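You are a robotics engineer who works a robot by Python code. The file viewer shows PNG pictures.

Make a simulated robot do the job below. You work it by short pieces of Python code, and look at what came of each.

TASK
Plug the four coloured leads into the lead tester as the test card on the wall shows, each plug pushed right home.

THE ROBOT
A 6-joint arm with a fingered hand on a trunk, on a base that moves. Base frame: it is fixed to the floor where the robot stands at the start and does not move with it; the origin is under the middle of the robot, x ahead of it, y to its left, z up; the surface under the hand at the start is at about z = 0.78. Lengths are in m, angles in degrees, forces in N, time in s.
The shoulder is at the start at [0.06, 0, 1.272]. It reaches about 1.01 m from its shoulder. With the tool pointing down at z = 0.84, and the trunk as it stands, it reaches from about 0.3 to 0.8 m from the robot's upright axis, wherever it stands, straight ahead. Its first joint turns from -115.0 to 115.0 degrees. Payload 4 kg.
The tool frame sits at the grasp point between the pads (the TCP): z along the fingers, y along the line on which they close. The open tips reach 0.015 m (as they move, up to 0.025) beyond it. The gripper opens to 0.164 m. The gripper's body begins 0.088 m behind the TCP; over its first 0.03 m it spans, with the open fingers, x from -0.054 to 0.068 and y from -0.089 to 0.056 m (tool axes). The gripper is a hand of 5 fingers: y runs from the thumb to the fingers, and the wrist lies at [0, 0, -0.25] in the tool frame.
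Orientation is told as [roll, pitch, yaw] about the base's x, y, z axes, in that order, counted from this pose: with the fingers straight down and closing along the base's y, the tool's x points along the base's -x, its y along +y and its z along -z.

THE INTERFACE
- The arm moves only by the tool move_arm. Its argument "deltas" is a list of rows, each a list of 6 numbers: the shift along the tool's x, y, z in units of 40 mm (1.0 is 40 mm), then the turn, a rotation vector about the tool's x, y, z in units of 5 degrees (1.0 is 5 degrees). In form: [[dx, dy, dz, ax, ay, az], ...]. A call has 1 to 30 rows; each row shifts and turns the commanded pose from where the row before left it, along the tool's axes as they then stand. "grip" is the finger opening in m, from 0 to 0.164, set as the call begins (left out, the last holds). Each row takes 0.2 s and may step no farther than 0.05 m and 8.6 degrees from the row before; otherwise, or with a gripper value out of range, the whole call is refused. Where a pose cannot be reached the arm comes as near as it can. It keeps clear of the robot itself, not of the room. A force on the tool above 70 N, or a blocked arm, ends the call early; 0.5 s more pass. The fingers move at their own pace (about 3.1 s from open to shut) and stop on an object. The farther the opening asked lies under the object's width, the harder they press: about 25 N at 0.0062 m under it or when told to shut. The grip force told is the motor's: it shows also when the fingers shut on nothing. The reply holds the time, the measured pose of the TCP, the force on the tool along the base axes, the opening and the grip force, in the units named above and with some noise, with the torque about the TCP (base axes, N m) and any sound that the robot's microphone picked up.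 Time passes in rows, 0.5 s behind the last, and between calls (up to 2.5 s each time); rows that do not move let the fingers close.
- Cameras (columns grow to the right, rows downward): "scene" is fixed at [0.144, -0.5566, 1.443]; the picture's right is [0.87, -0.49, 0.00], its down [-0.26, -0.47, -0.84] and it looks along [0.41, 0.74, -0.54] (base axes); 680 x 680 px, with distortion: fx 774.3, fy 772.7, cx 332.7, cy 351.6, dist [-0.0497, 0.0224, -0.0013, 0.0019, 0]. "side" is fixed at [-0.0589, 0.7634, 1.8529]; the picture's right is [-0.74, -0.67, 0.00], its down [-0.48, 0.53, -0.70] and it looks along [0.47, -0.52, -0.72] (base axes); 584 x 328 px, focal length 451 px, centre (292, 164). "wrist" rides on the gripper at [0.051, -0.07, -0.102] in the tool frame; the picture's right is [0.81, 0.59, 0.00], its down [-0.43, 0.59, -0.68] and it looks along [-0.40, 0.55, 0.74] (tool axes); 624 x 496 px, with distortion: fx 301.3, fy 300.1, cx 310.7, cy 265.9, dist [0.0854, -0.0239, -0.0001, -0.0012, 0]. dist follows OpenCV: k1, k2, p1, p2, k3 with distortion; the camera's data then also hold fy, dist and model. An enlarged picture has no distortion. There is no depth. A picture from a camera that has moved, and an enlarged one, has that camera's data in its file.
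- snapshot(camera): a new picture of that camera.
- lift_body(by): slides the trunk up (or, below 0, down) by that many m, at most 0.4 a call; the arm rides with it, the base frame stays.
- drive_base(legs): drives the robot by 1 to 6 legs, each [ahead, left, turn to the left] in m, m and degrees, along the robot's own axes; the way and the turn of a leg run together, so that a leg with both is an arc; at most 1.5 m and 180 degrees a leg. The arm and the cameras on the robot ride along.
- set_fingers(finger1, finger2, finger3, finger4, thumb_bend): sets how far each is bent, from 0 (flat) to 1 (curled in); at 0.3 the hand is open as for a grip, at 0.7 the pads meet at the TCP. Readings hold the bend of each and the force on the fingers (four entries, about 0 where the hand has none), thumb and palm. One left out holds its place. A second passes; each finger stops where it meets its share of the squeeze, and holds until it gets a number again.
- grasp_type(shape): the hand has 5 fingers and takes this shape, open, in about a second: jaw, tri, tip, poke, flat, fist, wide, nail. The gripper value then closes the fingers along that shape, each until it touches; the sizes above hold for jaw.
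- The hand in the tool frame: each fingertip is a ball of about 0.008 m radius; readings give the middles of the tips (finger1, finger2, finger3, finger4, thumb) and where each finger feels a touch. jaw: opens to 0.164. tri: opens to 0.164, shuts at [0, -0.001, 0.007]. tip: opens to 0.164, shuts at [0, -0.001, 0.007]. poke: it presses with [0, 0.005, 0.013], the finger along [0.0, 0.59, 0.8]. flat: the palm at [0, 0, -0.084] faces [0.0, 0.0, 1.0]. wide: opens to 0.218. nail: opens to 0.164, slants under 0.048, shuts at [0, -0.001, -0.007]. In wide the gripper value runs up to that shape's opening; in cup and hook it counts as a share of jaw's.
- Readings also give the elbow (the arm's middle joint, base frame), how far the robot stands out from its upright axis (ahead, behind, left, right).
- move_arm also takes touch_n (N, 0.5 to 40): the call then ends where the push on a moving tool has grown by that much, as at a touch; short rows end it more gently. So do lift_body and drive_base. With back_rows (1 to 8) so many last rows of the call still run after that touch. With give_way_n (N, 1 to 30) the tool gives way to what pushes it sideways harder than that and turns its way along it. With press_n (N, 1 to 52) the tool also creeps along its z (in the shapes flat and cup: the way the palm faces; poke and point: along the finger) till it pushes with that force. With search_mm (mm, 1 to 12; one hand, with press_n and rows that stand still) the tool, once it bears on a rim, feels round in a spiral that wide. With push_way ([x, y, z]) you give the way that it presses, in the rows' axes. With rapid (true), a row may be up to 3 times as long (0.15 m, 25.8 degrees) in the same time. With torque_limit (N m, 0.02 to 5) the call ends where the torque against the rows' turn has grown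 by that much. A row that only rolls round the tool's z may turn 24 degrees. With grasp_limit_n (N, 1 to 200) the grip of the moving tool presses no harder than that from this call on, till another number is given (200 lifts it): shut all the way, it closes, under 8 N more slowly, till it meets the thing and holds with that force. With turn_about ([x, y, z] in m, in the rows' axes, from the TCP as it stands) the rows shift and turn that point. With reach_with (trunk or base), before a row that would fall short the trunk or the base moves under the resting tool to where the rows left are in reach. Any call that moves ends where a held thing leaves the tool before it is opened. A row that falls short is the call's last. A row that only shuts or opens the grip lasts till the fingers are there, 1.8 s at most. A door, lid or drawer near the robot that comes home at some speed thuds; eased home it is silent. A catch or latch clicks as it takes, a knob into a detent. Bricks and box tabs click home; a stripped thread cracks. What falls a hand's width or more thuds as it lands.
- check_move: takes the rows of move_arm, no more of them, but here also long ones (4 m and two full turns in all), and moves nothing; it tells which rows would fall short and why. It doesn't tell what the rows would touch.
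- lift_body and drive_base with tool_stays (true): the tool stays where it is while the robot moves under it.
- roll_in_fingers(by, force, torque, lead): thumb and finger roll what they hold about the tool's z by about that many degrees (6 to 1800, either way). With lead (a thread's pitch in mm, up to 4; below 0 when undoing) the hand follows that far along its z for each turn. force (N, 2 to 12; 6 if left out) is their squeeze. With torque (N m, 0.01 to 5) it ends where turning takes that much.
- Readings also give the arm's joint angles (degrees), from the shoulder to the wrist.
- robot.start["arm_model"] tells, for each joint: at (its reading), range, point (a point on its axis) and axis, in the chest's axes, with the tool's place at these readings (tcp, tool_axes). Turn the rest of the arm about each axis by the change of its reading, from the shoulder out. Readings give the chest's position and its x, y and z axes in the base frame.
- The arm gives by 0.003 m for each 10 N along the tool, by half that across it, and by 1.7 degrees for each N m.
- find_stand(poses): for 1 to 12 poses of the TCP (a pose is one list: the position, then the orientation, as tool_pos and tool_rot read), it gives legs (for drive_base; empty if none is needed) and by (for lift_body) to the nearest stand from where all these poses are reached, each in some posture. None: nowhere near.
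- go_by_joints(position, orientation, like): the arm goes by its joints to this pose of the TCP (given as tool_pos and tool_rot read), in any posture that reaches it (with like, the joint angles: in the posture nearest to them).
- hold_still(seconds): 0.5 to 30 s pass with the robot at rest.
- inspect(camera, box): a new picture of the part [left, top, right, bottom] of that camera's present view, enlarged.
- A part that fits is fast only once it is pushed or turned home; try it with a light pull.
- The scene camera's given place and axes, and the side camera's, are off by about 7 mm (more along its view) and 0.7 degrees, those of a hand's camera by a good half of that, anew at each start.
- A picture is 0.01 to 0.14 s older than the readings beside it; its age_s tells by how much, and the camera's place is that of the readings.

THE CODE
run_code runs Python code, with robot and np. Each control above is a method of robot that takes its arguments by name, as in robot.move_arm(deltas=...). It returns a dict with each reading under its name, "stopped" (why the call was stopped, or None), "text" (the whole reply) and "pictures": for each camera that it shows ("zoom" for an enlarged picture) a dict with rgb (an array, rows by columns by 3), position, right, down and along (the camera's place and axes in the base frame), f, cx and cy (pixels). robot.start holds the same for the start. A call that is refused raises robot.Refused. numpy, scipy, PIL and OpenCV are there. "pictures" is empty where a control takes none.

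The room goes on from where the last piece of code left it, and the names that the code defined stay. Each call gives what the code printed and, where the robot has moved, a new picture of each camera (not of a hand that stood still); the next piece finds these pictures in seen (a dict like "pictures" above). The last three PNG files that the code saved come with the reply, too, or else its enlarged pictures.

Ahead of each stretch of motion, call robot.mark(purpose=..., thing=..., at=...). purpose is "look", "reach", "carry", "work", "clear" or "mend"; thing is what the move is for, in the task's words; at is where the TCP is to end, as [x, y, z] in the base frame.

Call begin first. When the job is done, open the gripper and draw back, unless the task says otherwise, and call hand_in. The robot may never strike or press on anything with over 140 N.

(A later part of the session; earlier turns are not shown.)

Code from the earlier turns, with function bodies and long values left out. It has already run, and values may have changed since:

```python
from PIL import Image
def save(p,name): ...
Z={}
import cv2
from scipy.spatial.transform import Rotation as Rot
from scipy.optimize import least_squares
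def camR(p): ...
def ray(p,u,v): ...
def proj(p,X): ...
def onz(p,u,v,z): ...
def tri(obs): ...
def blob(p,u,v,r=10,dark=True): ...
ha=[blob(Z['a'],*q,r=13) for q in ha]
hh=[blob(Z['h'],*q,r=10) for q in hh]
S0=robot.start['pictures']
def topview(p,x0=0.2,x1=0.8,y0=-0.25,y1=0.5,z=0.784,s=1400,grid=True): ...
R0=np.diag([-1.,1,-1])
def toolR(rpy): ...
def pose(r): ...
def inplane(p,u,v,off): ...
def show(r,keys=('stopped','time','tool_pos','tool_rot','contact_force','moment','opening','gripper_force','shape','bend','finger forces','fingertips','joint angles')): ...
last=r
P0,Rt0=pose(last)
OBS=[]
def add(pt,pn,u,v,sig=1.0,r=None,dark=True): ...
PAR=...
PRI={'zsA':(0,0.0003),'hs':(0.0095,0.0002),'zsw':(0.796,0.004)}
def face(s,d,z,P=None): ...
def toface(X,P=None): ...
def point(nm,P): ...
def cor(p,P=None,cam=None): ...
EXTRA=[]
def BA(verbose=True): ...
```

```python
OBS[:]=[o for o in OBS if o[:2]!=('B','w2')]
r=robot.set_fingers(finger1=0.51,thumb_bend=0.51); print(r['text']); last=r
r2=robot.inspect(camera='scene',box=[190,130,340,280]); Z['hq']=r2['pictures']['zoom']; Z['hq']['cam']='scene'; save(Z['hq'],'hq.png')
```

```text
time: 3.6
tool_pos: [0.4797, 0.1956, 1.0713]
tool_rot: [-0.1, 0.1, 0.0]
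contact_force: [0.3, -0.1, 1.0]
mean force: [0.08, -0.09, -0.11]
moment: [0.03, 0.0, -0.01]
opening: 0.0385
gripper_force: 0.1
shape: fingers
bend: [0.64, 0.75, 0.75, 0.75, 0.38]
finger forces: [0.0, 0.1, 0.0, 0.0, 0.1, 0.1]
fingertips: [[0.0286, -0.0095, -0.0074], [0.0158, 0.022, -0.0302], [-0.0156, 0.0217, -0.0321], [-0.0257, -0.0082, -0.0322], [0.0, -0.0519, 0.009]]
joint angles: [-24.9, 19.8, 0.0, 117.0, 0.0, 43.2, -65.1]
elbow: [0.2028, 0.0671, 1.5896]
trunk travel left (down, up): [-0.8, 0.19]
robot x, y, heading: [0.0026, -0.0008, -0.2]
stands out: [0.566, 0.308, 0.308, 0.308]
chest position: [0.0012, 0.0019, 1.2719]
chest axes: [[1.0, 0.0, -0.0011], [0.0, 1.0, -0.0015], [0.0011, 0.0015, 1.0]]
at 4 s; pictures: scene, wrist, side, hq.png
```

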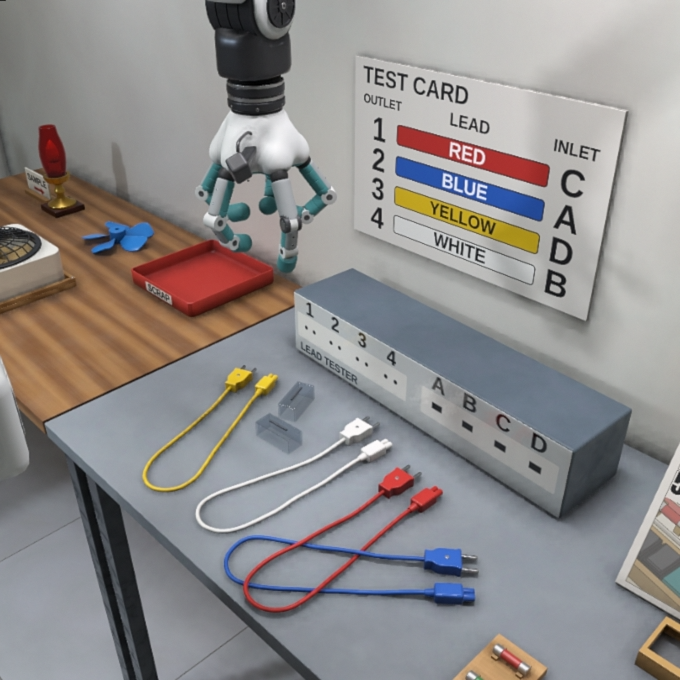

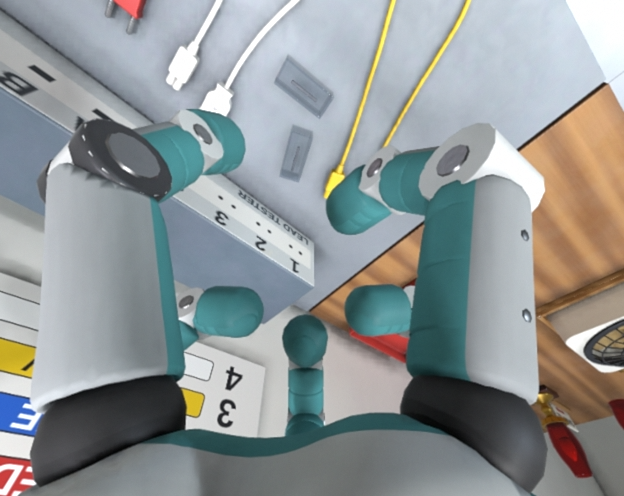

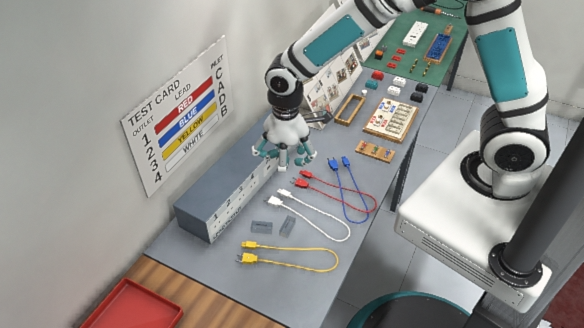

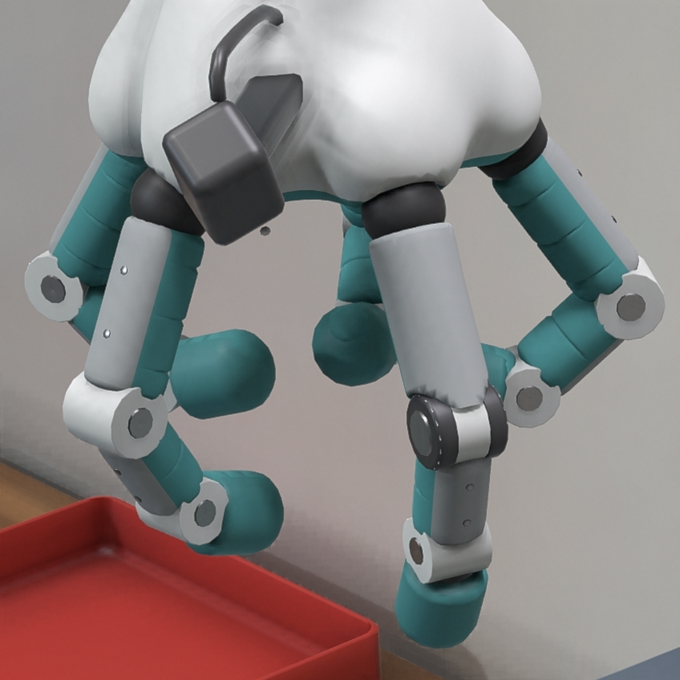

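```python
r=robot.hold_still(seconds=0.5); print(r['text']); last=r
```

```text
time: 4.2
tool_pos: [0.4798, 0.1957, 1.0712]
tool_rot: [-0.1, 0.1, 0.0]
contact_force: [-0.2, -0.2, 0.1]
mean force: [0.12, 0.11, 0.0]
moment: [0.01, -0.01, 0.04]
opening: 0.0329
gripper_force: 0.0
shape: fingers
bend: [0.59, 0.75, 0.75, 0.75, 0.51]
finger forces: [0.0, 0.0, 0.0, 0.0, 0.0, 0.1]
fingertips: [[0.0337, -0.0107, -0.0016], [0.0158, 0.022, -0.0302], [-0.0156, 0.0217, -0.0321], [-0.0257, -0.0082, -0.0322], [0.0, -0.0435, 0.0053]]
joint angles: [-24.9, 19.8, 0.0, 117.0, 0.0, 43.3, -65.1]
elbow: [0.2028, 0.0671, 1.5896]
trunk travel left (down, up): [-0.8, 0.19]
robot x, y, heading: [0.0026, -0.0008, -0.2]
stands out: [0.566, 0.308, 0.308, 0.308]
chest position: [0.0012, 0.002, 1.2719]
chest axes: [[1.0, 0.0, -0.0011], [0.0, 1.0, -0.0015], [0.0011, 0.0015, 1.0]]
at 4 s; pictures: scene, wrist, side
```

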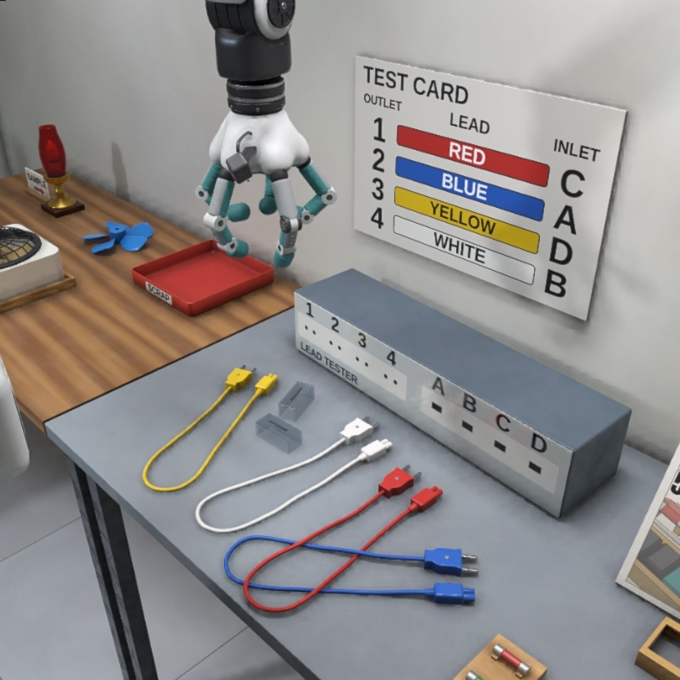

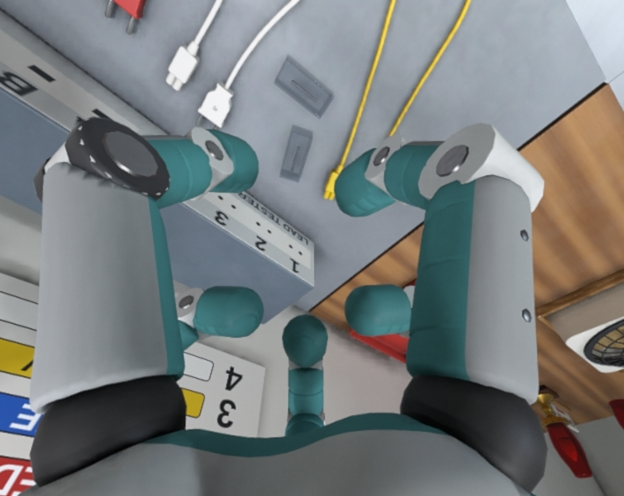

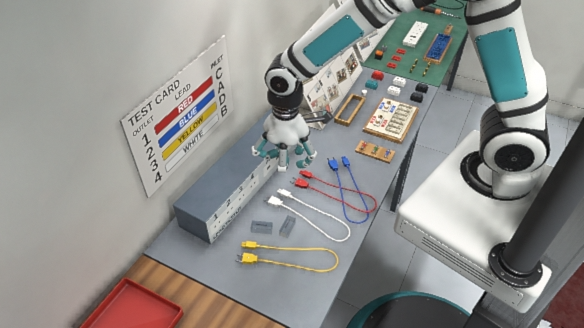

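```python
SD=BA(False)
def rect(p,c,psi,z,half=(0.04,0.04),s=8000,step=0.005):
    # top view about point c, heading psi up
    H=int(2*half[0]*s);W=int(2*half[1]*s)
    us=half[0]-np.arange(H)/s; vs=half[1]-np.arange(W)/s
    F=np.array([np.cos(psi),np.sin(psi),0]);L=np.array([-np.sin(psi),np.cos(psi),0])
    X=np.array([c[0],c[1],z])+np.repeat(us,W)[:,None]*F+np.tile(vs,H)[:,None]*L
    uv=proj(p,X).astype(np.float32)
    im=np.ascontiguousarray(cv2.remap(np.asarray(p['rgb']).astype(np.uint8),uv[:,0].reshape(H,W),uv[:,1].reshape(H,W),cv2.INTER_CUBIC))
    for i in range(-int(half[0]/step),int(half[0]/step)+1):
        for j in range(-int(half[1]/step),int(half[1]/step)+1):
            cv2.circle(im,(int(round((half[1]-j*step)*s)),int(round((half[0]-i*step)*s))),2 if (i==0 or j==0) else 1,(0,255,0) if (i==0 or j==0) else (0,0,0),-1)
    return im
cB=point('sw_B',PAR); cW=point('sw_W',PAR)
im1=rect(cor(Z['f']),cB,np.radians(-33),PAR['zsw'],half=(0.045,0.07),s=7000)
im2=rect(cor(Z['w2']),cW,np.radians(14),PAR['zsw'],half=(0.045,0.07),s=7000)
im3=rect(cor(Z['e']),cW,np.radians(14),PAR['zsw'],half=(0.045,0.07),s=7000)
for n,im in zip('123',(im1,im2,im3)): Image.fromarray(im).save('r%s.png'%n)
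print(cB,cW)
```

```text
[ 0.5447 -0.0999  0.7923] [0.5783 0.1471 0.7923]
at 4 s; pictures: r1.png, r2.png, r3.png
```

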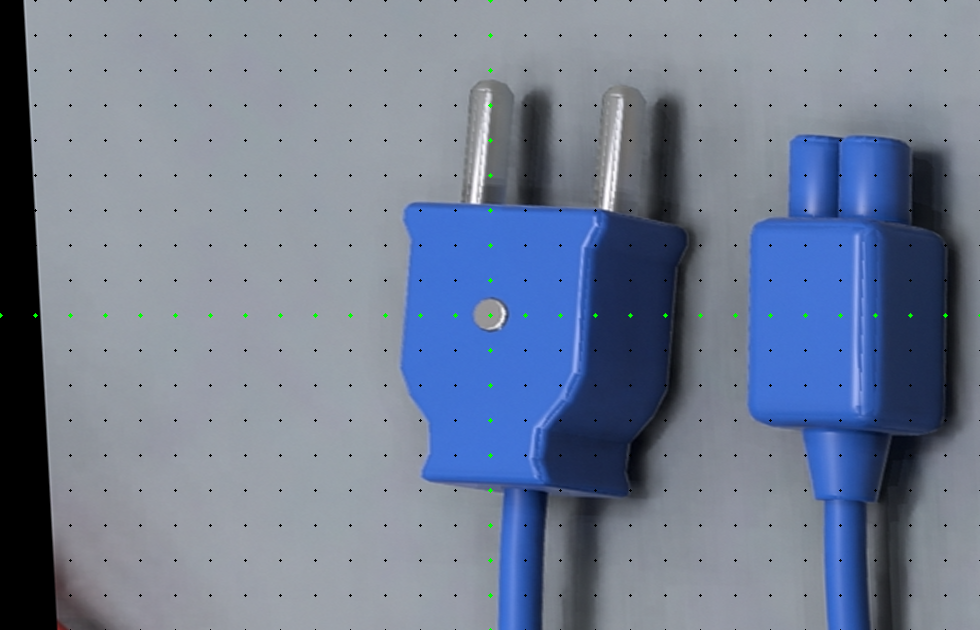

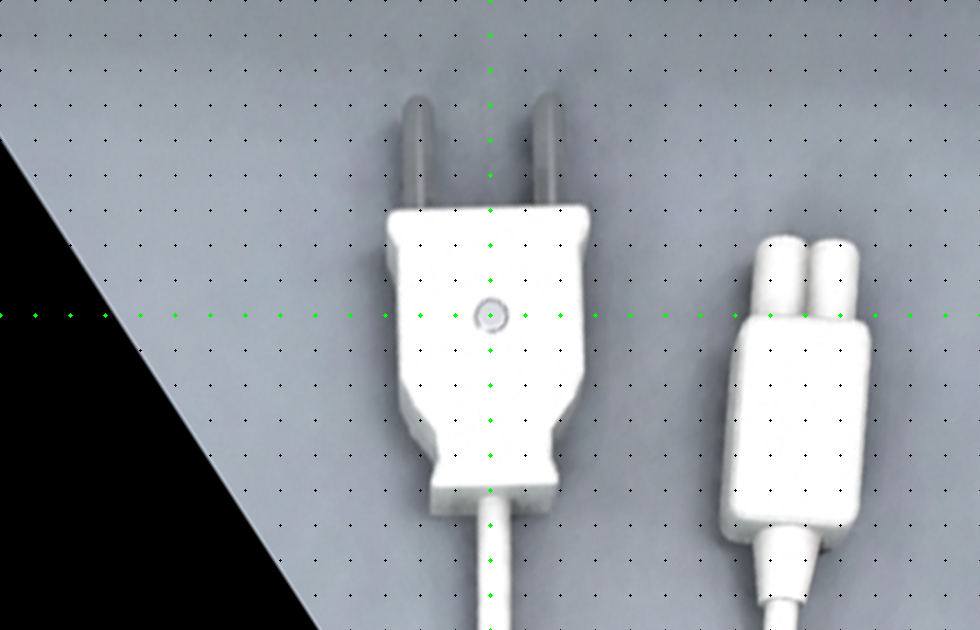

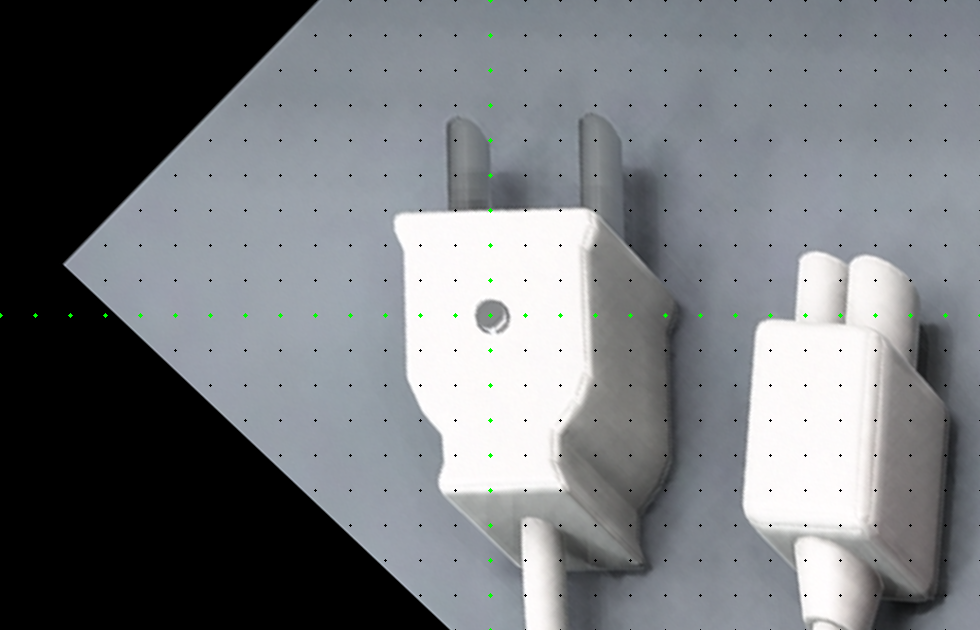

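```python
ft=np.array([np.cos(np.radians(-54)),np.sin(np.radians(-54)),0]); zt=np.array([0,0,1.]); lt=np.cross(zt,ft)
Bt=np.stack([ft,lt,zt],1)
def handR(psi,th,roll=0):
    psi=np.radians(psi);th=np.radians(th)
    F=np.array([np.cos(psi),np.sin(psi),0]);U=np.array([0,0,1.])
    zw=-U*np.cos(th)+F*np.sin(th); fw=F*np.cos(th)+U*np.sin(th)
    return Rot.from_rotvec(F*np.radians(roll)).as_matrix()@np.stack([fw,np.cross(zw,fw),zw],1)@Bt.T
def pin_t(fw,z=0.005): return ft*fw+zt*z
def tcp_for(X,R,pt): return np.array(X)-R@pt
def rpy(R): return Rot.from_matrix(R@R0.T).as_euler('xyz',degrees=True)
def rows_from(p,R,poses):
    rows=[]
    for q,Q in poses:
        d=R.T@(q-p); rv=Rot.from_matrix(R.T@Q).as_rotvec(degrees=True)
        rows.append([float(x) for x in np.r_[d/0.04,rv/5]]); p,R=q,Q
    return rows
def psith(R):
    fw=R@ft; zw=R@zt; lw=R@lt
    psi=np.degrees(np.arctan2(lw[0],-lw[1])); F=np.array([np.cos(np.radians(psi)),np.sin(np.radians(psi)),0])
    return psi,np.degrees(np.arctan2(zw@F,-zw[2])),np.degrees(np.arcsin(-lw[2]))
AM=robot.start['arm_model']
def fk(q,r=None):
    r=r or last
    p=np.array(AM['tcp']); R=np.array(AM['tool_axes']).T
    for i in reversed(range(7)):
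        ax=np.array(AM['axis'][i]); 
        if not ax.any(): continue
        Q=Rot.from_rotvec(ax/np.linalg.norm(ax)*np.radians(q[i]-AM['at'][i])).as_matrix(); o=np.array(AM['point'][i])
        p=o+Q@(p-o); R=Q@R
    C=np.array(r['chest axes']).T
    return np.array(r['chest position'])+C@p,C@R
def ik(p,R,q0):
    def f(q):
        a,B=fk(q); return np.r_[(a-p)*1000,Rot.from_matrix(B.T@R).as_rotvec(degrees=True),q[2]]
    return least_squares(f,q0).x
TH=16.; ZT=0.778
for nm,X,psi in [('W',(0.56,0.143,0.787),15),('Y',(0.475,0.33,0.787),35),('B',(0.53,-0.09,0.787),-36),('Bc',(0.51,-0.135,0.787),-34),('o1',face(0.037,0.034,0.834),11),('o4',face(0.212,0.034,0.834),11),('D',face(0.455,0.02,0.834),11),('R',(0.55,0.035,0.787),12)]:
    R=handR(psi,TH); p=tcp_for(X,R,pin_t(0.0224)); print(nm,ik(p,R,[-15,30,0,110,0,30,150]).round(1))
print(psith(pose(last)[1]), rpy(handR(15,TH)))
```

```text
W [-16.2  59.4  -0.  111.2   2.8  -6.5 142.3]
Y [-39.2  59.8   0.  109.4  12.7  -5.3 135.4]
B [  5.2  58.2   0.  116.3  44.3 -11.7 130.1]
Bc [ 12.6  57.8  -0.  118.6  27.1 -12.8 138.1]
o1 [-36.5  59.    0.   95.2 -31.6  13.1 199.6]
o4 [-17.5  55.3  -0.  105.2 153.7  -4.1  -3.5]
D [   9.8   58.7    0.    96.  -151.1  -11.7  275.5]
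R [ -2.3  58.3  -0.  115.8 -15.1 -10.3 149.5]
(np.float64(-125.9999397004141), np.float64(0.1396801897156239), np.float64(-0.022123253050885288)) [-13.0606   9.3239 139.9304]
at 4 s; pictures: none, as the robot has not moved
```

```python
PS=[('W',(0.56,0.143,0.787),15),('Y',(0.475,0.33,0.787),35),('B',(0.53,-0.09,0.787),-36),('Bc',(0.51,-0.135,0.787),-34),('o1',face(0.037,0.034,0.834),11),('o4',face(0.212,0.034,0.834),11),('D',face(0.455,0.02,0.834),11),('R',(0.55,0.035,0.787),12),('hi',face(0.25,0.15,1.05),11)]
_last=last
for bx,by,dz in [(0,0,-0.3),(-0.06,0.12,-0.2),(-0.06,0.12,-0.3),(-0.12,0.12,-0.2),(-0.15,0.10,-0.15),(-0.2,0.10,0)]:
    last=dict(_last); last['chest position']=list(np.array(_last['chest position'])+[bx,by,dz]); print(bx,by,dz)
    for nm,X,psi in PS:
        R=handR(psi,TH); p=tcp_for(X,R,pin_t(0.0224)); print('   ',nm,ik(p,R,[-15,30,0,100,0,30,150]).round(0))
last=_last
sc=cor(S0['scene'],cam='scene'); sd=cor(S0['side'],cam='side')
for z in (1.0,1.05,1.1,1.13): print(z,[onz(sd,u,v,z).round(3) for u,v in [(398,213),(476,127),(555,305)]])
print([onz(sc,u,v,0.778).round(3) for u,v in [(45,422),(340,680)]], onz(sc,135,680,0.3))
```

```text
0 0 -0.3
    W [-16.  15.  -0. 123.  -1.  26. 146.]
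    Y [-39.  17.  -0. 121.  -3.  26. 150.]
    B [  5.  11.  -0. 129. -18.  27. 190.]
    Bc [ 13.  10.   0. 131. -14.  25. 177.]
    o1 [-37.  25.   0. 101. -11.  40. 177.]
    o4 [-17.  18.  -0. 111.  -3.  35. 153.]
    D [ 10.  24.   0. 102.   9.  39. 117.]
    R [ -2.  12.   0. 128.   6.  25. 129.]
    hi [-14. -13.   0. 113.  -1.  63. 147.]
-0.06 0.12 -0.2
    W [  0.  33.   0. 115.  14.  17. 116.]
    Y [-21.  29.  -0. 123.  16.  13. 115.]
    B [ 19.  34.  -0. 113. -15.  18. 175.]
    Bc [ 25.  34.  -0. 114.  -8.  17. 160.]
    o1 [-22.  33.  -0. 104.  -7.  27. 161.]
    o4 [ -3.  33.  -0. 105.   5.  26. 132.]
    D [ 20.  45.   0.  83.  13.  39. 104.]
    R [ 13.  33.  -0. 115.  21.  19. 100.]
    hi [  5.  -1.   0. 116.   6.  50. 125.]
-0.06 0.12 -0.3
    W [  0.  21.  -0. 115.   9.  29. 122.]
    Y [-21.  15.   0. 123.   8.  26. 123.]
    B [ 19.  22.  -0. 113.  -9.  30. 169.]
    Bc [ 25.  22.   0. 113.  -5.  29. 157.]
    o1 [-22.  24.   0. 102.  -5.  38. 158.]
    o4 [ -3.  23.  -0. 103.   4.  38. 133.]
    D [ 20.  37.  -0.  81.  11.  48. 107.]
    R [ 13.  21.   0. 115.  13.  30. 109.]
    hi [  5.  -4.   0. 105.   5.  64. 127.]
-0.12 0.12 -0.2
    W [  0.  39.  -0. 103.  11.  23. 120.]
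    Y [-19.  34.  -0. 112.  14.  19. 115.]
    B [ 17.  40.  -0. 101. -13.  24. 174.]
    Bc [ 22.  39.   0. 102.  -8.  23. 163.]
    o1 [-20.  40.  -0.  92.  -5.  32. 156.]
    o4 [ -3.  40.  -0.  92.   4.  32. 132.]
    D [ 18.  54.   0.  67.  11.  45. 108.]
    R [ 11.  39.   0. 103.  16.  24. 107.]
    hi [  4.   8.   0. 105.   5.  51. 126.]
-0.15 0.1 -0.15
    W [ -2.  48.   0.  95.  10.  21. 122.]
    Y [-20.  44.   0. 104.  14.  17. 116.]
    B [ 14.  48.   0.  95. -16.  23. 180.]
    Bc [ 19.  48.  -0.  96. -11.  21. 169.]
    o1 [-21.  50.   0.  83.  -5.  31. 158.]
    o4 [ -4.  49.   0.  84.   4.  31. 134.]
    D [ 16.  63.  -0.  58.  10.  45. 111.]
    R [  9.  48.   0.  96.  15.  22. 110.]
    hi [  2.  16.  -0. 103.   5.  45. 129.]
-0.2 0.1 0
    W [ -2.  73.  -0.  72.  11.  20. 121.]
    Y [-18.  69.  -0.  83.  20.  14. 109.]
    B [ 13.  73.   0.  72. -18.  21. 183.]
    Bc [ 18.  72.  -0.  74. -14.  18. 173.]
    o1 [-19.  74.  -0.  60.  -5.  30. 156.]
    o4 [ -4.  74.  -0.  61.   4.  29. 134.]
    D [ 15.  99.  -0.  12.   8.  52. 114.]
    R [  8.  73.  -0.  73.  16.  20. 109.]
    hi [  1.  35.   0.  98.   7.  31. 126.]
1.0 [array([0.208, 0.096, 1.   ]), array([ 0.215, -0.323,  1.   ]), array([-0.159,  0.082,  1.   ])]
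1.05 [array([0.192, 0.135, 1.05 ]), array([ 0.199, -0.259,  1.05 ]), array([-0.153,  0.121,  1.05 ])]
1.1 [array([0.177, 0.174, 1.1  ]), array([ 0.183, -0.196,  1.1  ]), array([-0.147,  0.161,  1.1  ])]
1.13 [array([0.167, 0.197, 1.13 ]), array([ 0.173, -0.158,  1.13 ]), array([-0.143,  0.185,  1.13 ])]
[array([0.215, 0.389, 0.778]), array([ 0.372, -0.165,  0.778])] [0.2378 0.283  0.3   ]
at 4 s; pictures: none, as the robot has not moved
```

```python
robot.mark(purpose='reach',thing='white lead, mains plug',at=[0.545,0.14,0.787])
r=robot.drive_base(legs=[[-0.08,0.16,0]]); show(r); print(r['robot x, y, heading'],r['chest position'])
if not r['stopped']:
    r=robot.lift_body(by=-0.12); show(r,('stopped','tool_pos','joint angles','chest position'))
    r=robot.lift_body(by=-0.19,tool_stays=True); show(r); print(r['chest position'],r['chest axes'])
last=r
```

```text
stopped : None
time : 6.3
tool_pos : [0.3992, 0.3526, 1.0721]
tool_rot : [-0.3, 0.1, -0.2]
contact_force : [-0.3, -0.8, -0.4]
moment : [-0.02, -0.04, 0.05]
opening : 0.0382
gripper_force : 0.0
shape : fingers
bend : [0.51, 0.75, 0.75, 0.75, 0.52]
finger forces : [0.0, 0.0, 0.0, 0.0, 0.1, 0.0]
fingertips : [[0.044, -0.0149, 0.0072], [0.0158, 0.022, -0.0302], [-0.0156, 0.0217, -0.0321], [-0.0257, -0.0082, -0.0322], [0.0, -0.044, 0.006]]
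joint angles : [-25.0, 19.8, 0.0, 117.0, 0.0, 43.3, -65.0]
[-0.0792, 0.1558, -0.1] [-0.0793, 0.1604, 1.2717]
stopped : None
tool_pos : [0.3989, 0.3515, 0.9529]
joint angles : [-25.0, 19.8, 0.0, 117.0, 0.0, 43.3, -65.0]
chest position : [-0.08, 0.1601, 1.1518]
stopped : None
time : 11.6
tool_pos : [0.3993, 0.3516, 0.9534]
tool_rot : [-0.2, 0.1, -0.2]
contact_force : [0.2, -0.3, -0.2]
moment : [0.04, -0.01, 0.02]
opening : 0.0382
gripper_force : 0.1
shape : fingers
bend : [0.51, 0.75, 0.75, 0.75, 0.52]
finger forces : [0.0, 0.0, 0.0, 0.0, 0.1, 0.1]
fingertips : [[0.044, -0.0149, 0.0072], [0.0158, 0.022, -0.0302], [-0.0156, 0.0217, -0.0321], [-0.0257, -0.0082, -0.0322], [0.0, -0.044, 0.006]]
joint angles : [-24.9, 5.1, 0.0, 105.7, 0.0, 69.2, -65.1]
[-0.0811, 0.1586, 0.9619] [[1.0, -0.0043, -0.0009], [0.0043, 1.0, -0.0014], [0.0009, 0.0014, 1.0]]
at 12 s; pictures: scene, wrist, side
```

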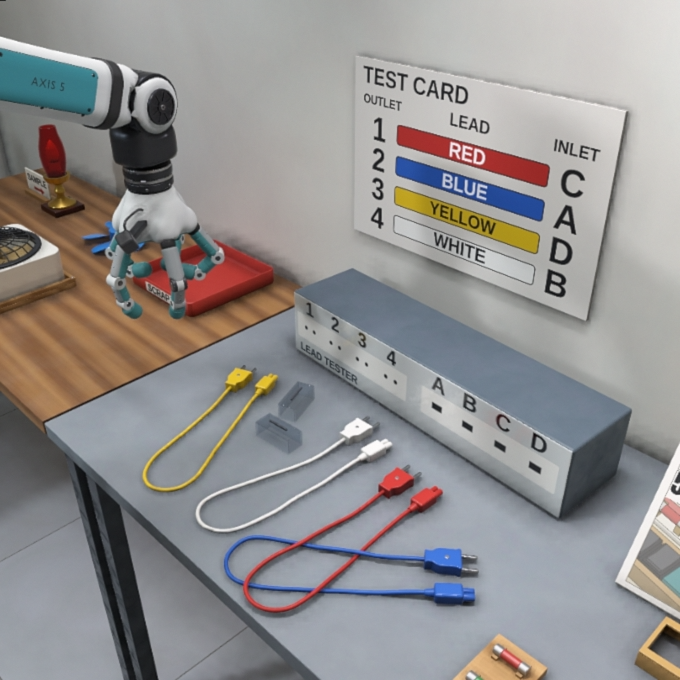

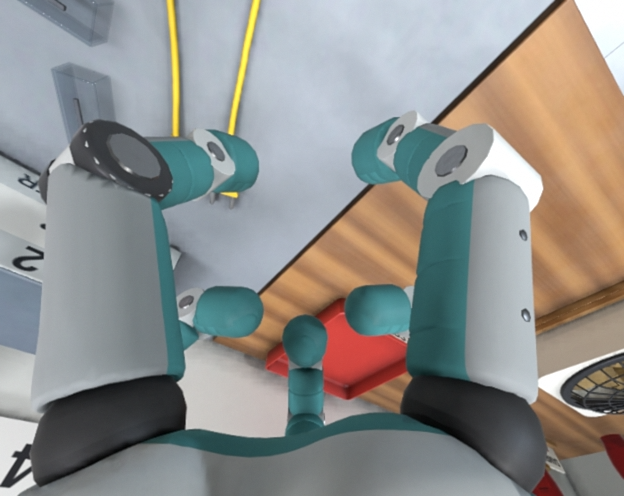

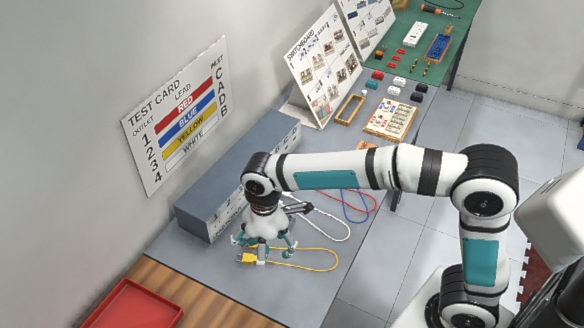

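```python
def Fv(psi): return np.array([np.cos(np.radians(psi)),np.sin(np.radians(psi)),0])
def Lv(psi): return np.array([-np.sin(np.radians(psi)),np.cos(np.radians(psi)),0])
U=np.array([0,0,1.])
def ease(t,a=0.2):
    t=np.clip(t,0,1); v=1/(1-a)
    return np.where(t<a,v*t*t/(2*a),np.where(t>1-a,1-v*(1-t)**2/(2*a),v*(t-a/2)))
p,R=pose(last); psi0,th0,ro0=psith(R)
psiW=15.5; XW=point('sw_W',PAR)-0.019*Fv(psiW); XW[2]=ZT+0.0095+0.055
Rg=handR(psiW,TH); pg=tcp_for(XW,Rg,pin_t(0.0224))
N=30; poses=[]
for i in range(1,N+1):
    e=float(ease(i/N,0.08)); e2=float(ease(i/N,0.3))
    Q=Rot.from_rotvec(-Lv(psiW)*np.radians(TH*e2)).as_matrix()@handR(psi0+(psiW-360-psi0)*e,0)
    q=p+(pg-p)*e2; q[2]=p[2]+(pg[2]-p[2])*float(ease((i/N-0.3)/0.7,0.4))
    poses.append((q,Q))
rows=rows_from(p,R,poses); print(np.abs(rows).max(0), max(np.linalg.norm(x[3:])*5 for x in rows))
c=robot.check_move(deltas=rows); print(c['text'])
```

```text
[0.3041 0.2924 0.2365 0.1525 0.1494 1.5819] 7.945983042102288
every row is in reach
fingertips at the last pose, as now bent (base frame): [[0.582, 0.121, 0.842], [0.529, 0.107, 0.866], [0.504, 0.127, 0.862], [0.514, 0.157, 0.867], [0.565, 0.171, 0.843]]
at 12 s; pictures: scene, wrist, side
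```

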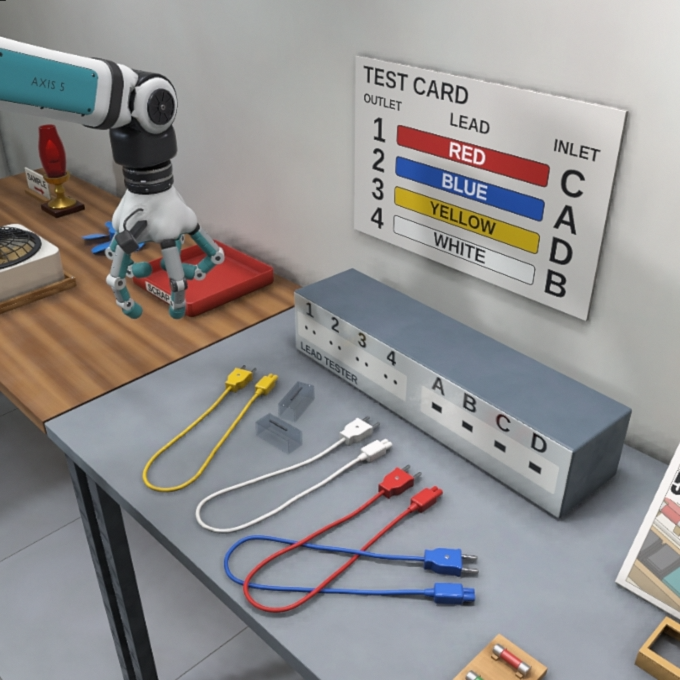

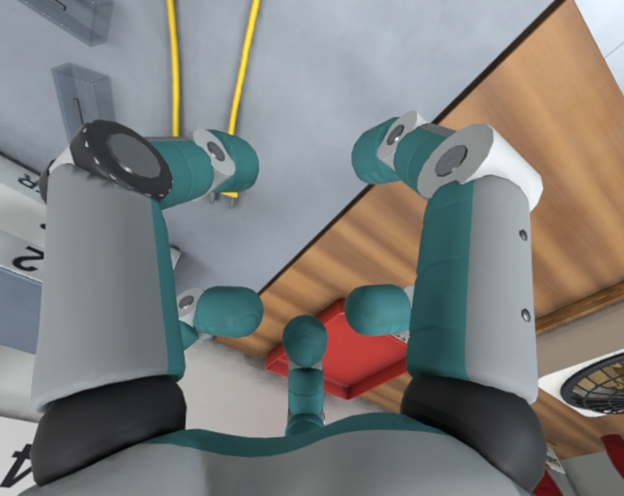

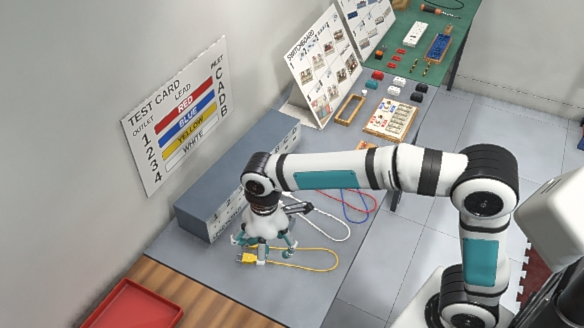

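```python
cnt=[0]
def zoom(cam,box,name=None,sv=True):
    r=robot.inspect(camera=cam,box=[int(round(b)) for b in box]); p=r['pictures']['zoom']; p['cam']=cam
    if name is None: cnt[0]+=1; name='z%d'%cnt[0]
    Z[name]=p
    if sv: save(p,name+'.png')
    return p
r=robot.move_arm(deltas=rows); show(r); last=r; print(pg,psith(pose(r)[1])); CMD=(pg,Rg)
zoom('wrist',[160,40,480,290],'w3')
```

```text
stopped : None
time : 17.9
tool_pos : [0.5368, 0.1356, 0.839]
tool_rot : [-13.0, 9.2, 140.3]
contact_force : [0.1, -0.4, 0.0]
moment : [0.0, -0.02, 0.01]
opening : 0.0382
gripper_force : 0.1
shape : fingers
bend : [0.51, 0.75, 0.75, 0.75, 0.52]
finger forces : [0.0, 0.0, 0.0, 0.0, 0.0, 0.0]
fingertips : [[0.044, -0.0149, 0.0072], [0.0158, 0.022, -0.0302], [-0.0156, 0.0217, -0.0321], [-0.0257, -0.0082, -0.0322], [0.0, -0.044, 0.006]]
joint angles : [4.5, 17.6, 0.0, 108.7, 8.7, 39.1, 117.9]
[0.538  0.1359 0.8411] (np.float64(15.3598293179346), np.float64(15.880050150564363), np.float64(0.06734741210196983))
at 18 s; pictures: scene, wrist, side, w3.png
```

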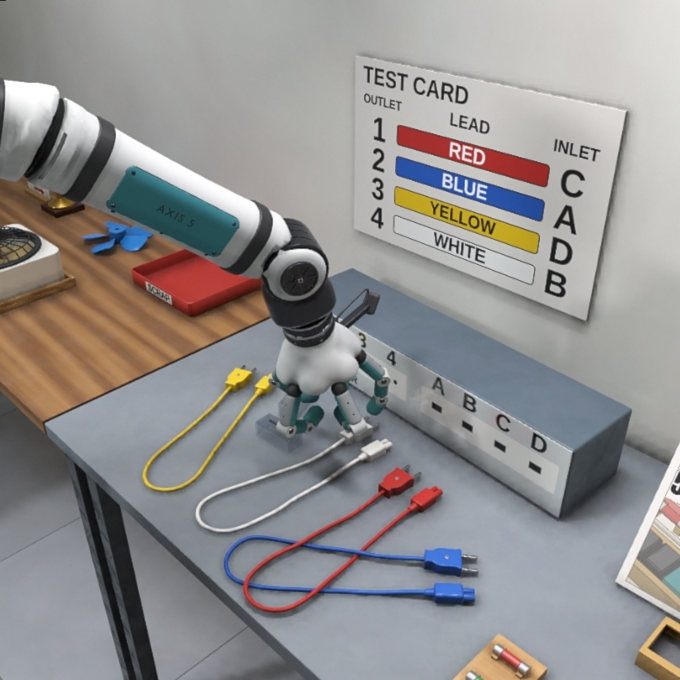

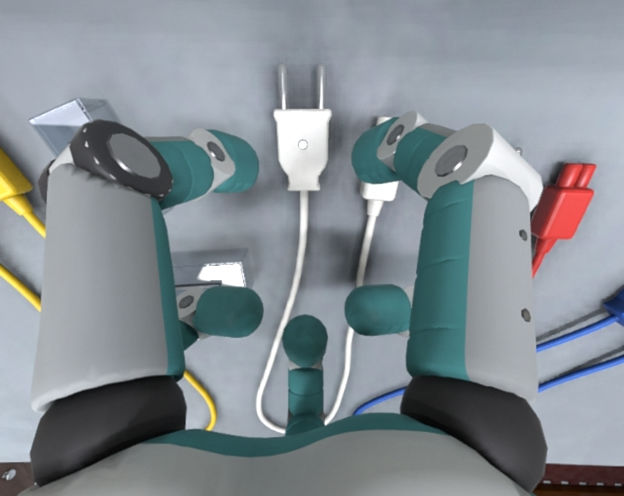

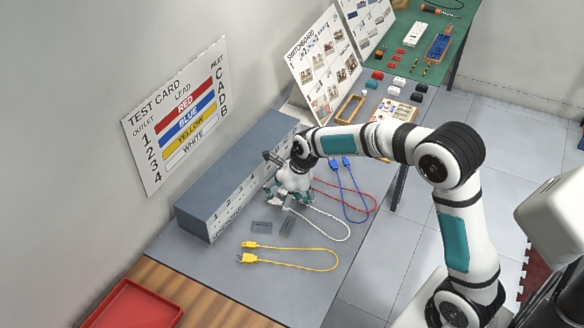

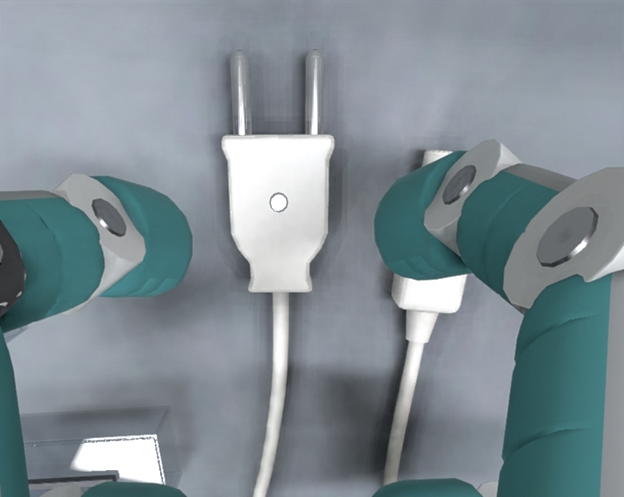

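```python
def newgrp(name,sp=0.0005,sa=0.08):
    for j in range(6): PAR['%s_%d'%(name,j)]=0.; PRI['%s_%d'%(name,j)]=(0,sp if j<3 else np.radians(sa))
Z['w3']['grp']='w3'; newgrp('w3')
for g in('w0','w1'):
    for j in range(6): PRI['%s_%d'%(g,j)]=(0,0.0012 if j<3 else np.radians(0.12))
add('sw_W','w3',278.5,202,0.7)
def addpt(nm,X):
    for a,x in zip('xyz',X): PAR[nm+a]=x
# white mains pin tips (ball middles), rear top corners
c=point('sw_W',PAR)
addpt('WpL',c+0.032*Fv(15.5)+0.0095*Lv(15.5)-0.007*U); addpt('WpR',c+0.032*Fv(15.5)-0.0095*Lv(15.5)-0.007*U)
add('WpL','w3',239,59,1.5);add('WpR','w3',315,59,1.5)
add('WpL','e',217,71,1.5);add('WpR','e',275,105,1.5)
add('WpL','w2',516,320,1.5);add('WpR','w2',481,294,1.5)
add('WpL','s4',413,172,1.5);add('WpR','s4',432,147,1.5)
SD=BA()
print(point('WpL',PAR),point('WpR',PAR),np.linalg.norm(point('WpL',PAR)-point('WpR',PAR)))
print({k:round(PAR[k],4) for k in PAR if k[:2] in('w0','w1','w3')})
Image.fromarray(rect(cor(Z['w3']),point('sw_W',PAR),np.radians(15.5),PAR['zsw'],half=(0.045,0.06),s=7000)).save('r1.png')
```

```text
res ('WpR', 'w2') [-3.2  1.4]
rms 0.45969687870648146
{'ox': (np.float64(0.6027), np.float64(0.0012)), 'oy': (np.float64(0.378), np.float64(0.0013)), 'ang': (np.float64(0.1919), np.float64(0.0038)), 'zs': (np.float64(0.8341), np.float64(0.0028)), 'ztop': (np.float64(0.8853), np.float64(0.0027)), 'zbot': (np.float64(0.7843), np.float64(0.003)), 'L': (np.float64(0.4972), np.float64(0.0021)), 's1': (np.float64(0.0374), np.float64(0.0005)), 'pitch': (np.float64(0.058), np.float64(0.0002)), 'hs': (np.float64(0.0095), np.float64(0.0001)), 'sA': (np.float64(0.2978), np.float64(0.0013)), 'pitch2': (np.float64(0.0522), np.float64(0.0002)), 'zsA': (np.float64(-0.0), np.float64(0.0002)), 'zsw': (np.float64(0.7932), np.float64(0.0028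)), 'sw_Yx': (np.float64(0.4883), np.float64(0.0011)), 'sw_Yy': (np.float64(0.3412), np.float64(0.0012)), 'sw_Wx': (np.float64(0.5763), np.float64(0.0009)), 'sw_Wy': (np.float64(0.1478), np.float64(0.0008)), 'sw_Rx': (np.float64(0.5667), np.float64(0.001)), 'sw_Ry': (np.float64(0.0359), np.float64(0.001)), 'sw_Bx': (np.float64(0.5429), np.float64(0.0013)), 'sw_By': (np.float64(-0.0987), np.float64(0.0014)), 'scene_0': (np.float64(0.0017), np.float64(0.0037)), 'scene_1': (np.float64(0.0008), np.float64(0.0036)), 'scene_2': (np.float64(0.008), np.float64(0.004)), 'scene_3': (np.float64(0.0014), np.float64(0.0032)), 'scene_4': (np.float64(-0.0005), np.float64(0.0035)), 'scene_5': (np.float64(-0.0097), np.float64(0.0034)), 'side_0': (np.float64(-0.0006), np.float64(0.0048)), 'side_1': (np.float64(-0.0022), np.float64(0.0048)), 'side_2': (np.float64(-0.0005), np.float64(0.0047)), 'side_3': (np.float64(-0.0024), np.float64(0.0035)), 'side_4': (np.float64(0.0012), np.float64(0.0035)), 'side_5': (np.float64(0.0026), np.float64(0.004)), 'wrist_0': (np.float64(0.0026), np.float64(0.0013)), 'wrist_1': (np.float64(-0.0), np.float64(0.0017)), 'wrist_2': (np.float64(-0.0029), np.float64(0.0021)), 'wrist_3': (np.float64(0.0032), np.float64(0.004)), 'wrist_4': (np.float64(-0.0005), np.float64(0.0041)), 'wrist_5': (np.float64(0.0003), np.float64(0.0036)), 'WpLx': (np.float64(0.6053), np.float64(0.001)), 'WpLy': (np.float64(0.1656), np.float64(0.0009)), 'WpLz': (np.float64(0.7853), np.float64(0.003)), 'WpRx': (np.float64(0.6103), np.float64(0.001)), 'WpRy': (np.float64(0.1472), np.float64(0.0009)), 'WpRz': (np.float64(0.7852), np.float64(0.003))}
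[0.6053 0.1656 0.7853] [0.6103 0.1472 0.7852] 0.019050969649583586
{'w0_0': np.float64(0.0002), 'w0_1': np.float64(0.0003), 'w0_2': np.float64(-0.0008), 'w0_3': np.float64(-0.0), 'w0_4': np.float64(-0.0005), 'w0_5': np.float64(0.0008), 'w1_0': np.float64(0.0001), 'w1_1': np.float64(-0.0), 'w1_2': np.float64(0.0001), 'w1_3': np.float64(0.0006), 'w1_4': np.float64(0.0005), 'w1_5': np.float64(-0.0005), 'w3_0': np.float64(0.0), 'w3_1': np.float64(-0.0), 'w3_2': np.float64(0.0), 'w3_3': np.float64(-0.0), 'w3_4': np.float64(-0.0), 'w3_5': np.float64(-0.0001)}
at 18 s; pictures: r1.png
```

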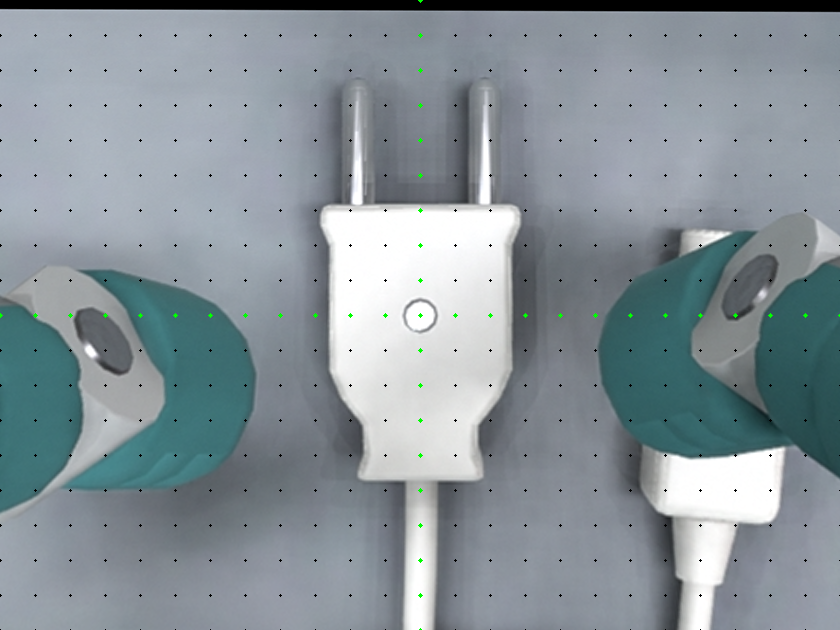

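```python
def tipsW(r): 
    p,R=pose(r); return p+np.array(r['fingertips'])@R.T
def tipsP(r): return np.array(r['fingertips'])@Bt
print(proj(cor(Z['w3']),tipsW(last)),proj(Z['w3'],tipsW(last))); print(tipsP(last))
r=robot.set_fingers(finger1=0.545,thumb_bend=0.535); show(r); last=r; print(tipsP(r))
zoom('wrist',[220,80,400,224],'w4'); print(proj(cor(Z['w4']),tipsW(last)),Z['w4']['f'])
```

```text
[[418.2235 242.5284]
 [408.7519 547.0779]
 [281.9007 605.6166]
 [150.0461 555.5598]
 [145.9294 257.0379]] [[435.4882 239.2768]
 [425.4804 551.4571]
 [294.277  611.2241]
 [160.3259 560.2334]
 [156.4216 254.273 ]]
[[ 0.0379  0.0268  0.0072]
 [-0.0085  0.0257 -0.0302]
 [-0.0267  0.0001 -0.0321]
 [-0.0085 -0.0256 -0.0322]
 [ 0.0356 -0.0259  0.006 ]]
stopped : None
time : 18.8
tool_pos : [0.5368, 0.1356, 0.8391]
tool_rot : [-13.0, 9.3, 140.3]
contact_force : [-0.5, 0.2, -0.2]
moment : [0.03, 0.0, 0.01]
opening : 0.0324
gripper_force : 0.1
shape : fingers
bend : [0.54, 0.75, 0.75, 0.75, 0.54]
finger forces : [0.0, 0.0, 0.0, 0.1, 0.0, 0.0]
fingertips : [[0.0381, -0.013, 0.0072], [0.0158, 0.022, -0.0302], [-0.0156, 0.0217, -0.0321], [-0.0257, -0.0082, -0.0322], [-0.0001, -0.0399, 0.0063]]
joint angles : [4.5, 17.5, 0.0, 108.7, 8.7, 39.1, 117.8]
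[[ 0.0329  0.0232  0.0072]
 [-0.0085  0.0257 -0.0302]
 [-0.0267  0.0001 -0.0321]
 [-0.0085 -0.0256 -0.0322]
 [ 0.0322 -0.0235  0.0063]]
[[495.1705 331.1681]
 [515.9104 822.9434]
 [293.1354 925.1252]
 [ 62.2157 836.9   ]
 [ 82.0454 340.1998]] 1054.0
at 19 s; pictures: scene, wrist, side, w4.png
```

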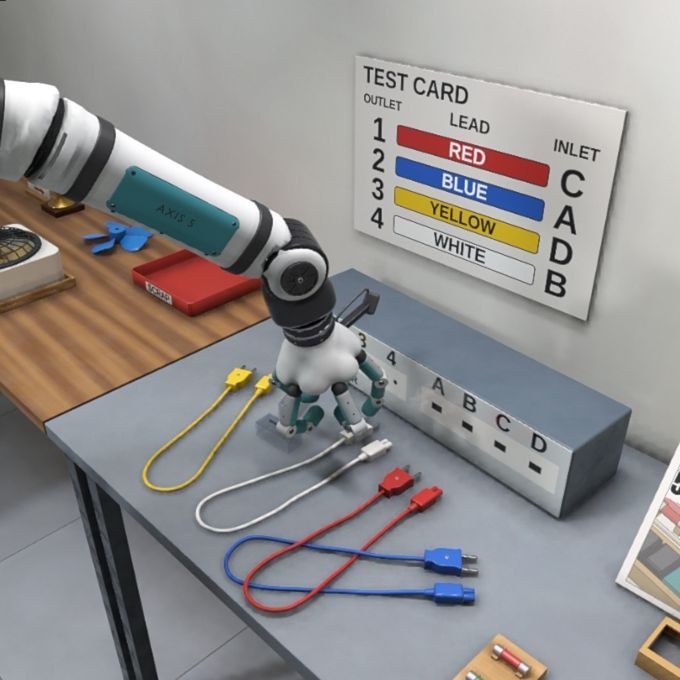

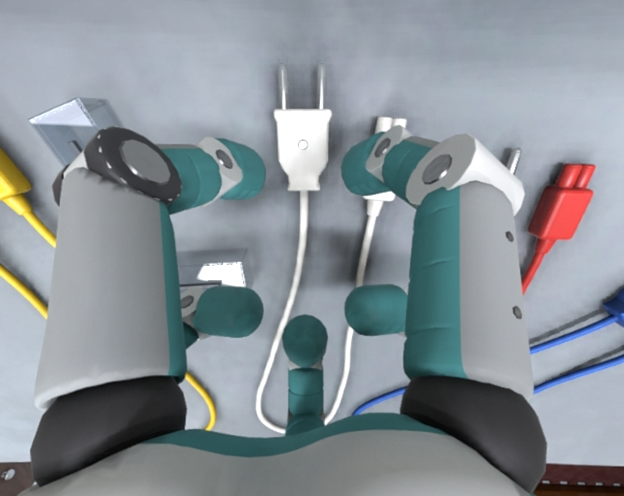

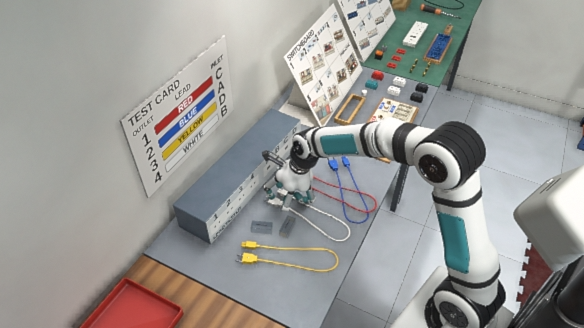

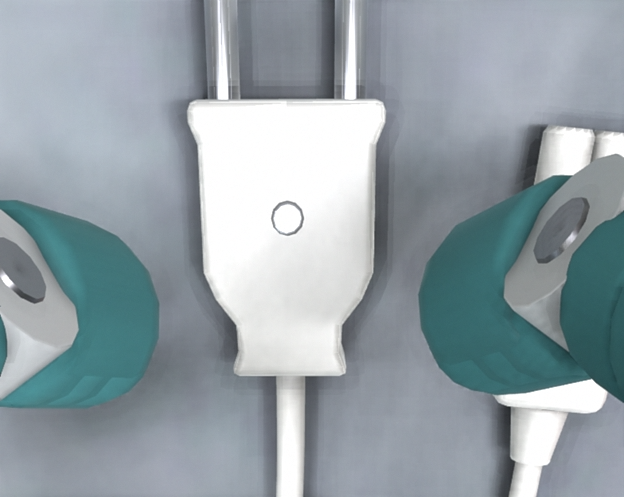

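```python
PT=pin_t(0.0224,0.007)
def pinch(r,pt=None):
    p,R=pose(r); return p+R@(PT if pt is None else pt)
def mv(poses,pt=None,**kw):
    global last
    pt=PT if pt is None else pt
    p,R=pose(last)
    rows=rows_from(p,R,[(tcp_for(X,Q,pt),Q) for X,Q in poses])
    r=robot.move_arm(deltas=rows,**kw); last=r
    print('stopped',r['stopped'],'| pinch',pinch(r,pt),'want',np.array(poses[-1][0]),'| psi,th,roll',np.round(psith(pose(r)[1]),2),'| F',r['contact_force'],r.get('mean force'),'ff',r['finger forces'],'t',r['time'])
    ex=[l for l in r['text'].split('\n') if l.split(':')[0] not in('time','tool_pos','tool_rot','contact_force','moment','opening','gripper_force','shape','bend','finger forces','fingertips','joint angles','elbow','trunk travel left (down, up)','robot x, y, heading','stands out','chest position','chest axes','mean force')]
    if ex: print('   ',ex)
    return r
def slerp(R1,R2,t): return R1@Rot.from_rotvec(Rot.from_matrix(R1.T@R2).as_rotvec()*t).as_matrix()
X0=pinch(last); R1=pose(last)[1]; Rg=handR(15.5,TH)
XG=point('sw_W',PAR)-0.0195*Fv(15.5); XG[2]=0.7785+0.009
print(X0,XG)
zs_=[0.834,0.829,0.824,0.819,0.814,0.809,0.804,0.799,0.795,0.792,0.790]+list(np.arange(0.7885,0.779,-0.0015))
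poses=[]
for i,z in enumerate(zs_):
    t=min(1,(i+1)/4); X=X0+(XG-X0)*t; X=np.array([X[0],X[1],z]); poses.append((X,slerp(R1,Rg,t)))
robot.mark(purpose='reach',thing='white lead, mains plug',at=[float(x) for x in tcp_for(XG,Rg,PT)])
r=mv(poses,touch_n=2.0); print(tipsW(r)); print(tipsP(r))
p=zoom('wrist',[200,20,410,190],'w5')
```

```text
[0.5594 0.1418 0.8385] [0.5576 0.1425 0.7875]
stopped stopped in row 12: the force on the tool changed by as much as was asked; the commanded pose now lies on the row's line, as far along as the tool got | pinch [0.5587 0.1433 0.7907] want [0.5576 0.1425 0.7795] | psi,th,roll [15.44 15.8   0.01] | F [0.3, 0.3, -0.1] None ff [0.1, 0.0, 0.1, 0.7, 0.1, 0.0] t 21.7
    ['touch: [-, -, -, [-0.0482, -0.0113, -0.0169], -]', "joints allow a turn about the tool's z of: [50.0, -280.0]", "stopped in row 12: the force on the tool changed by as much as was asked; the commanded pose now lies on the row's line, as far along as the tool got"]
[[0.5747 0.1237 0.7933]
 [0.5271 0.1079 0.818 ]
 [0.5029 0.1278 0.8149]
 [0.5128 0.1583 0.8198]
 [0.5614 0.1685 0.794 ]]
[[ 0.0329  0.0232  0.0072]
 [-0.0085  0.0257 -0.0302]
 [-0.0267  0.0001 -0.0321]
 [-0.0085 -0.0266 -0.032 ]
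 [ 0.0322 -0.0235  0.0063]]
at 22 s; pictures: scene, wrist, side, w5.png
```

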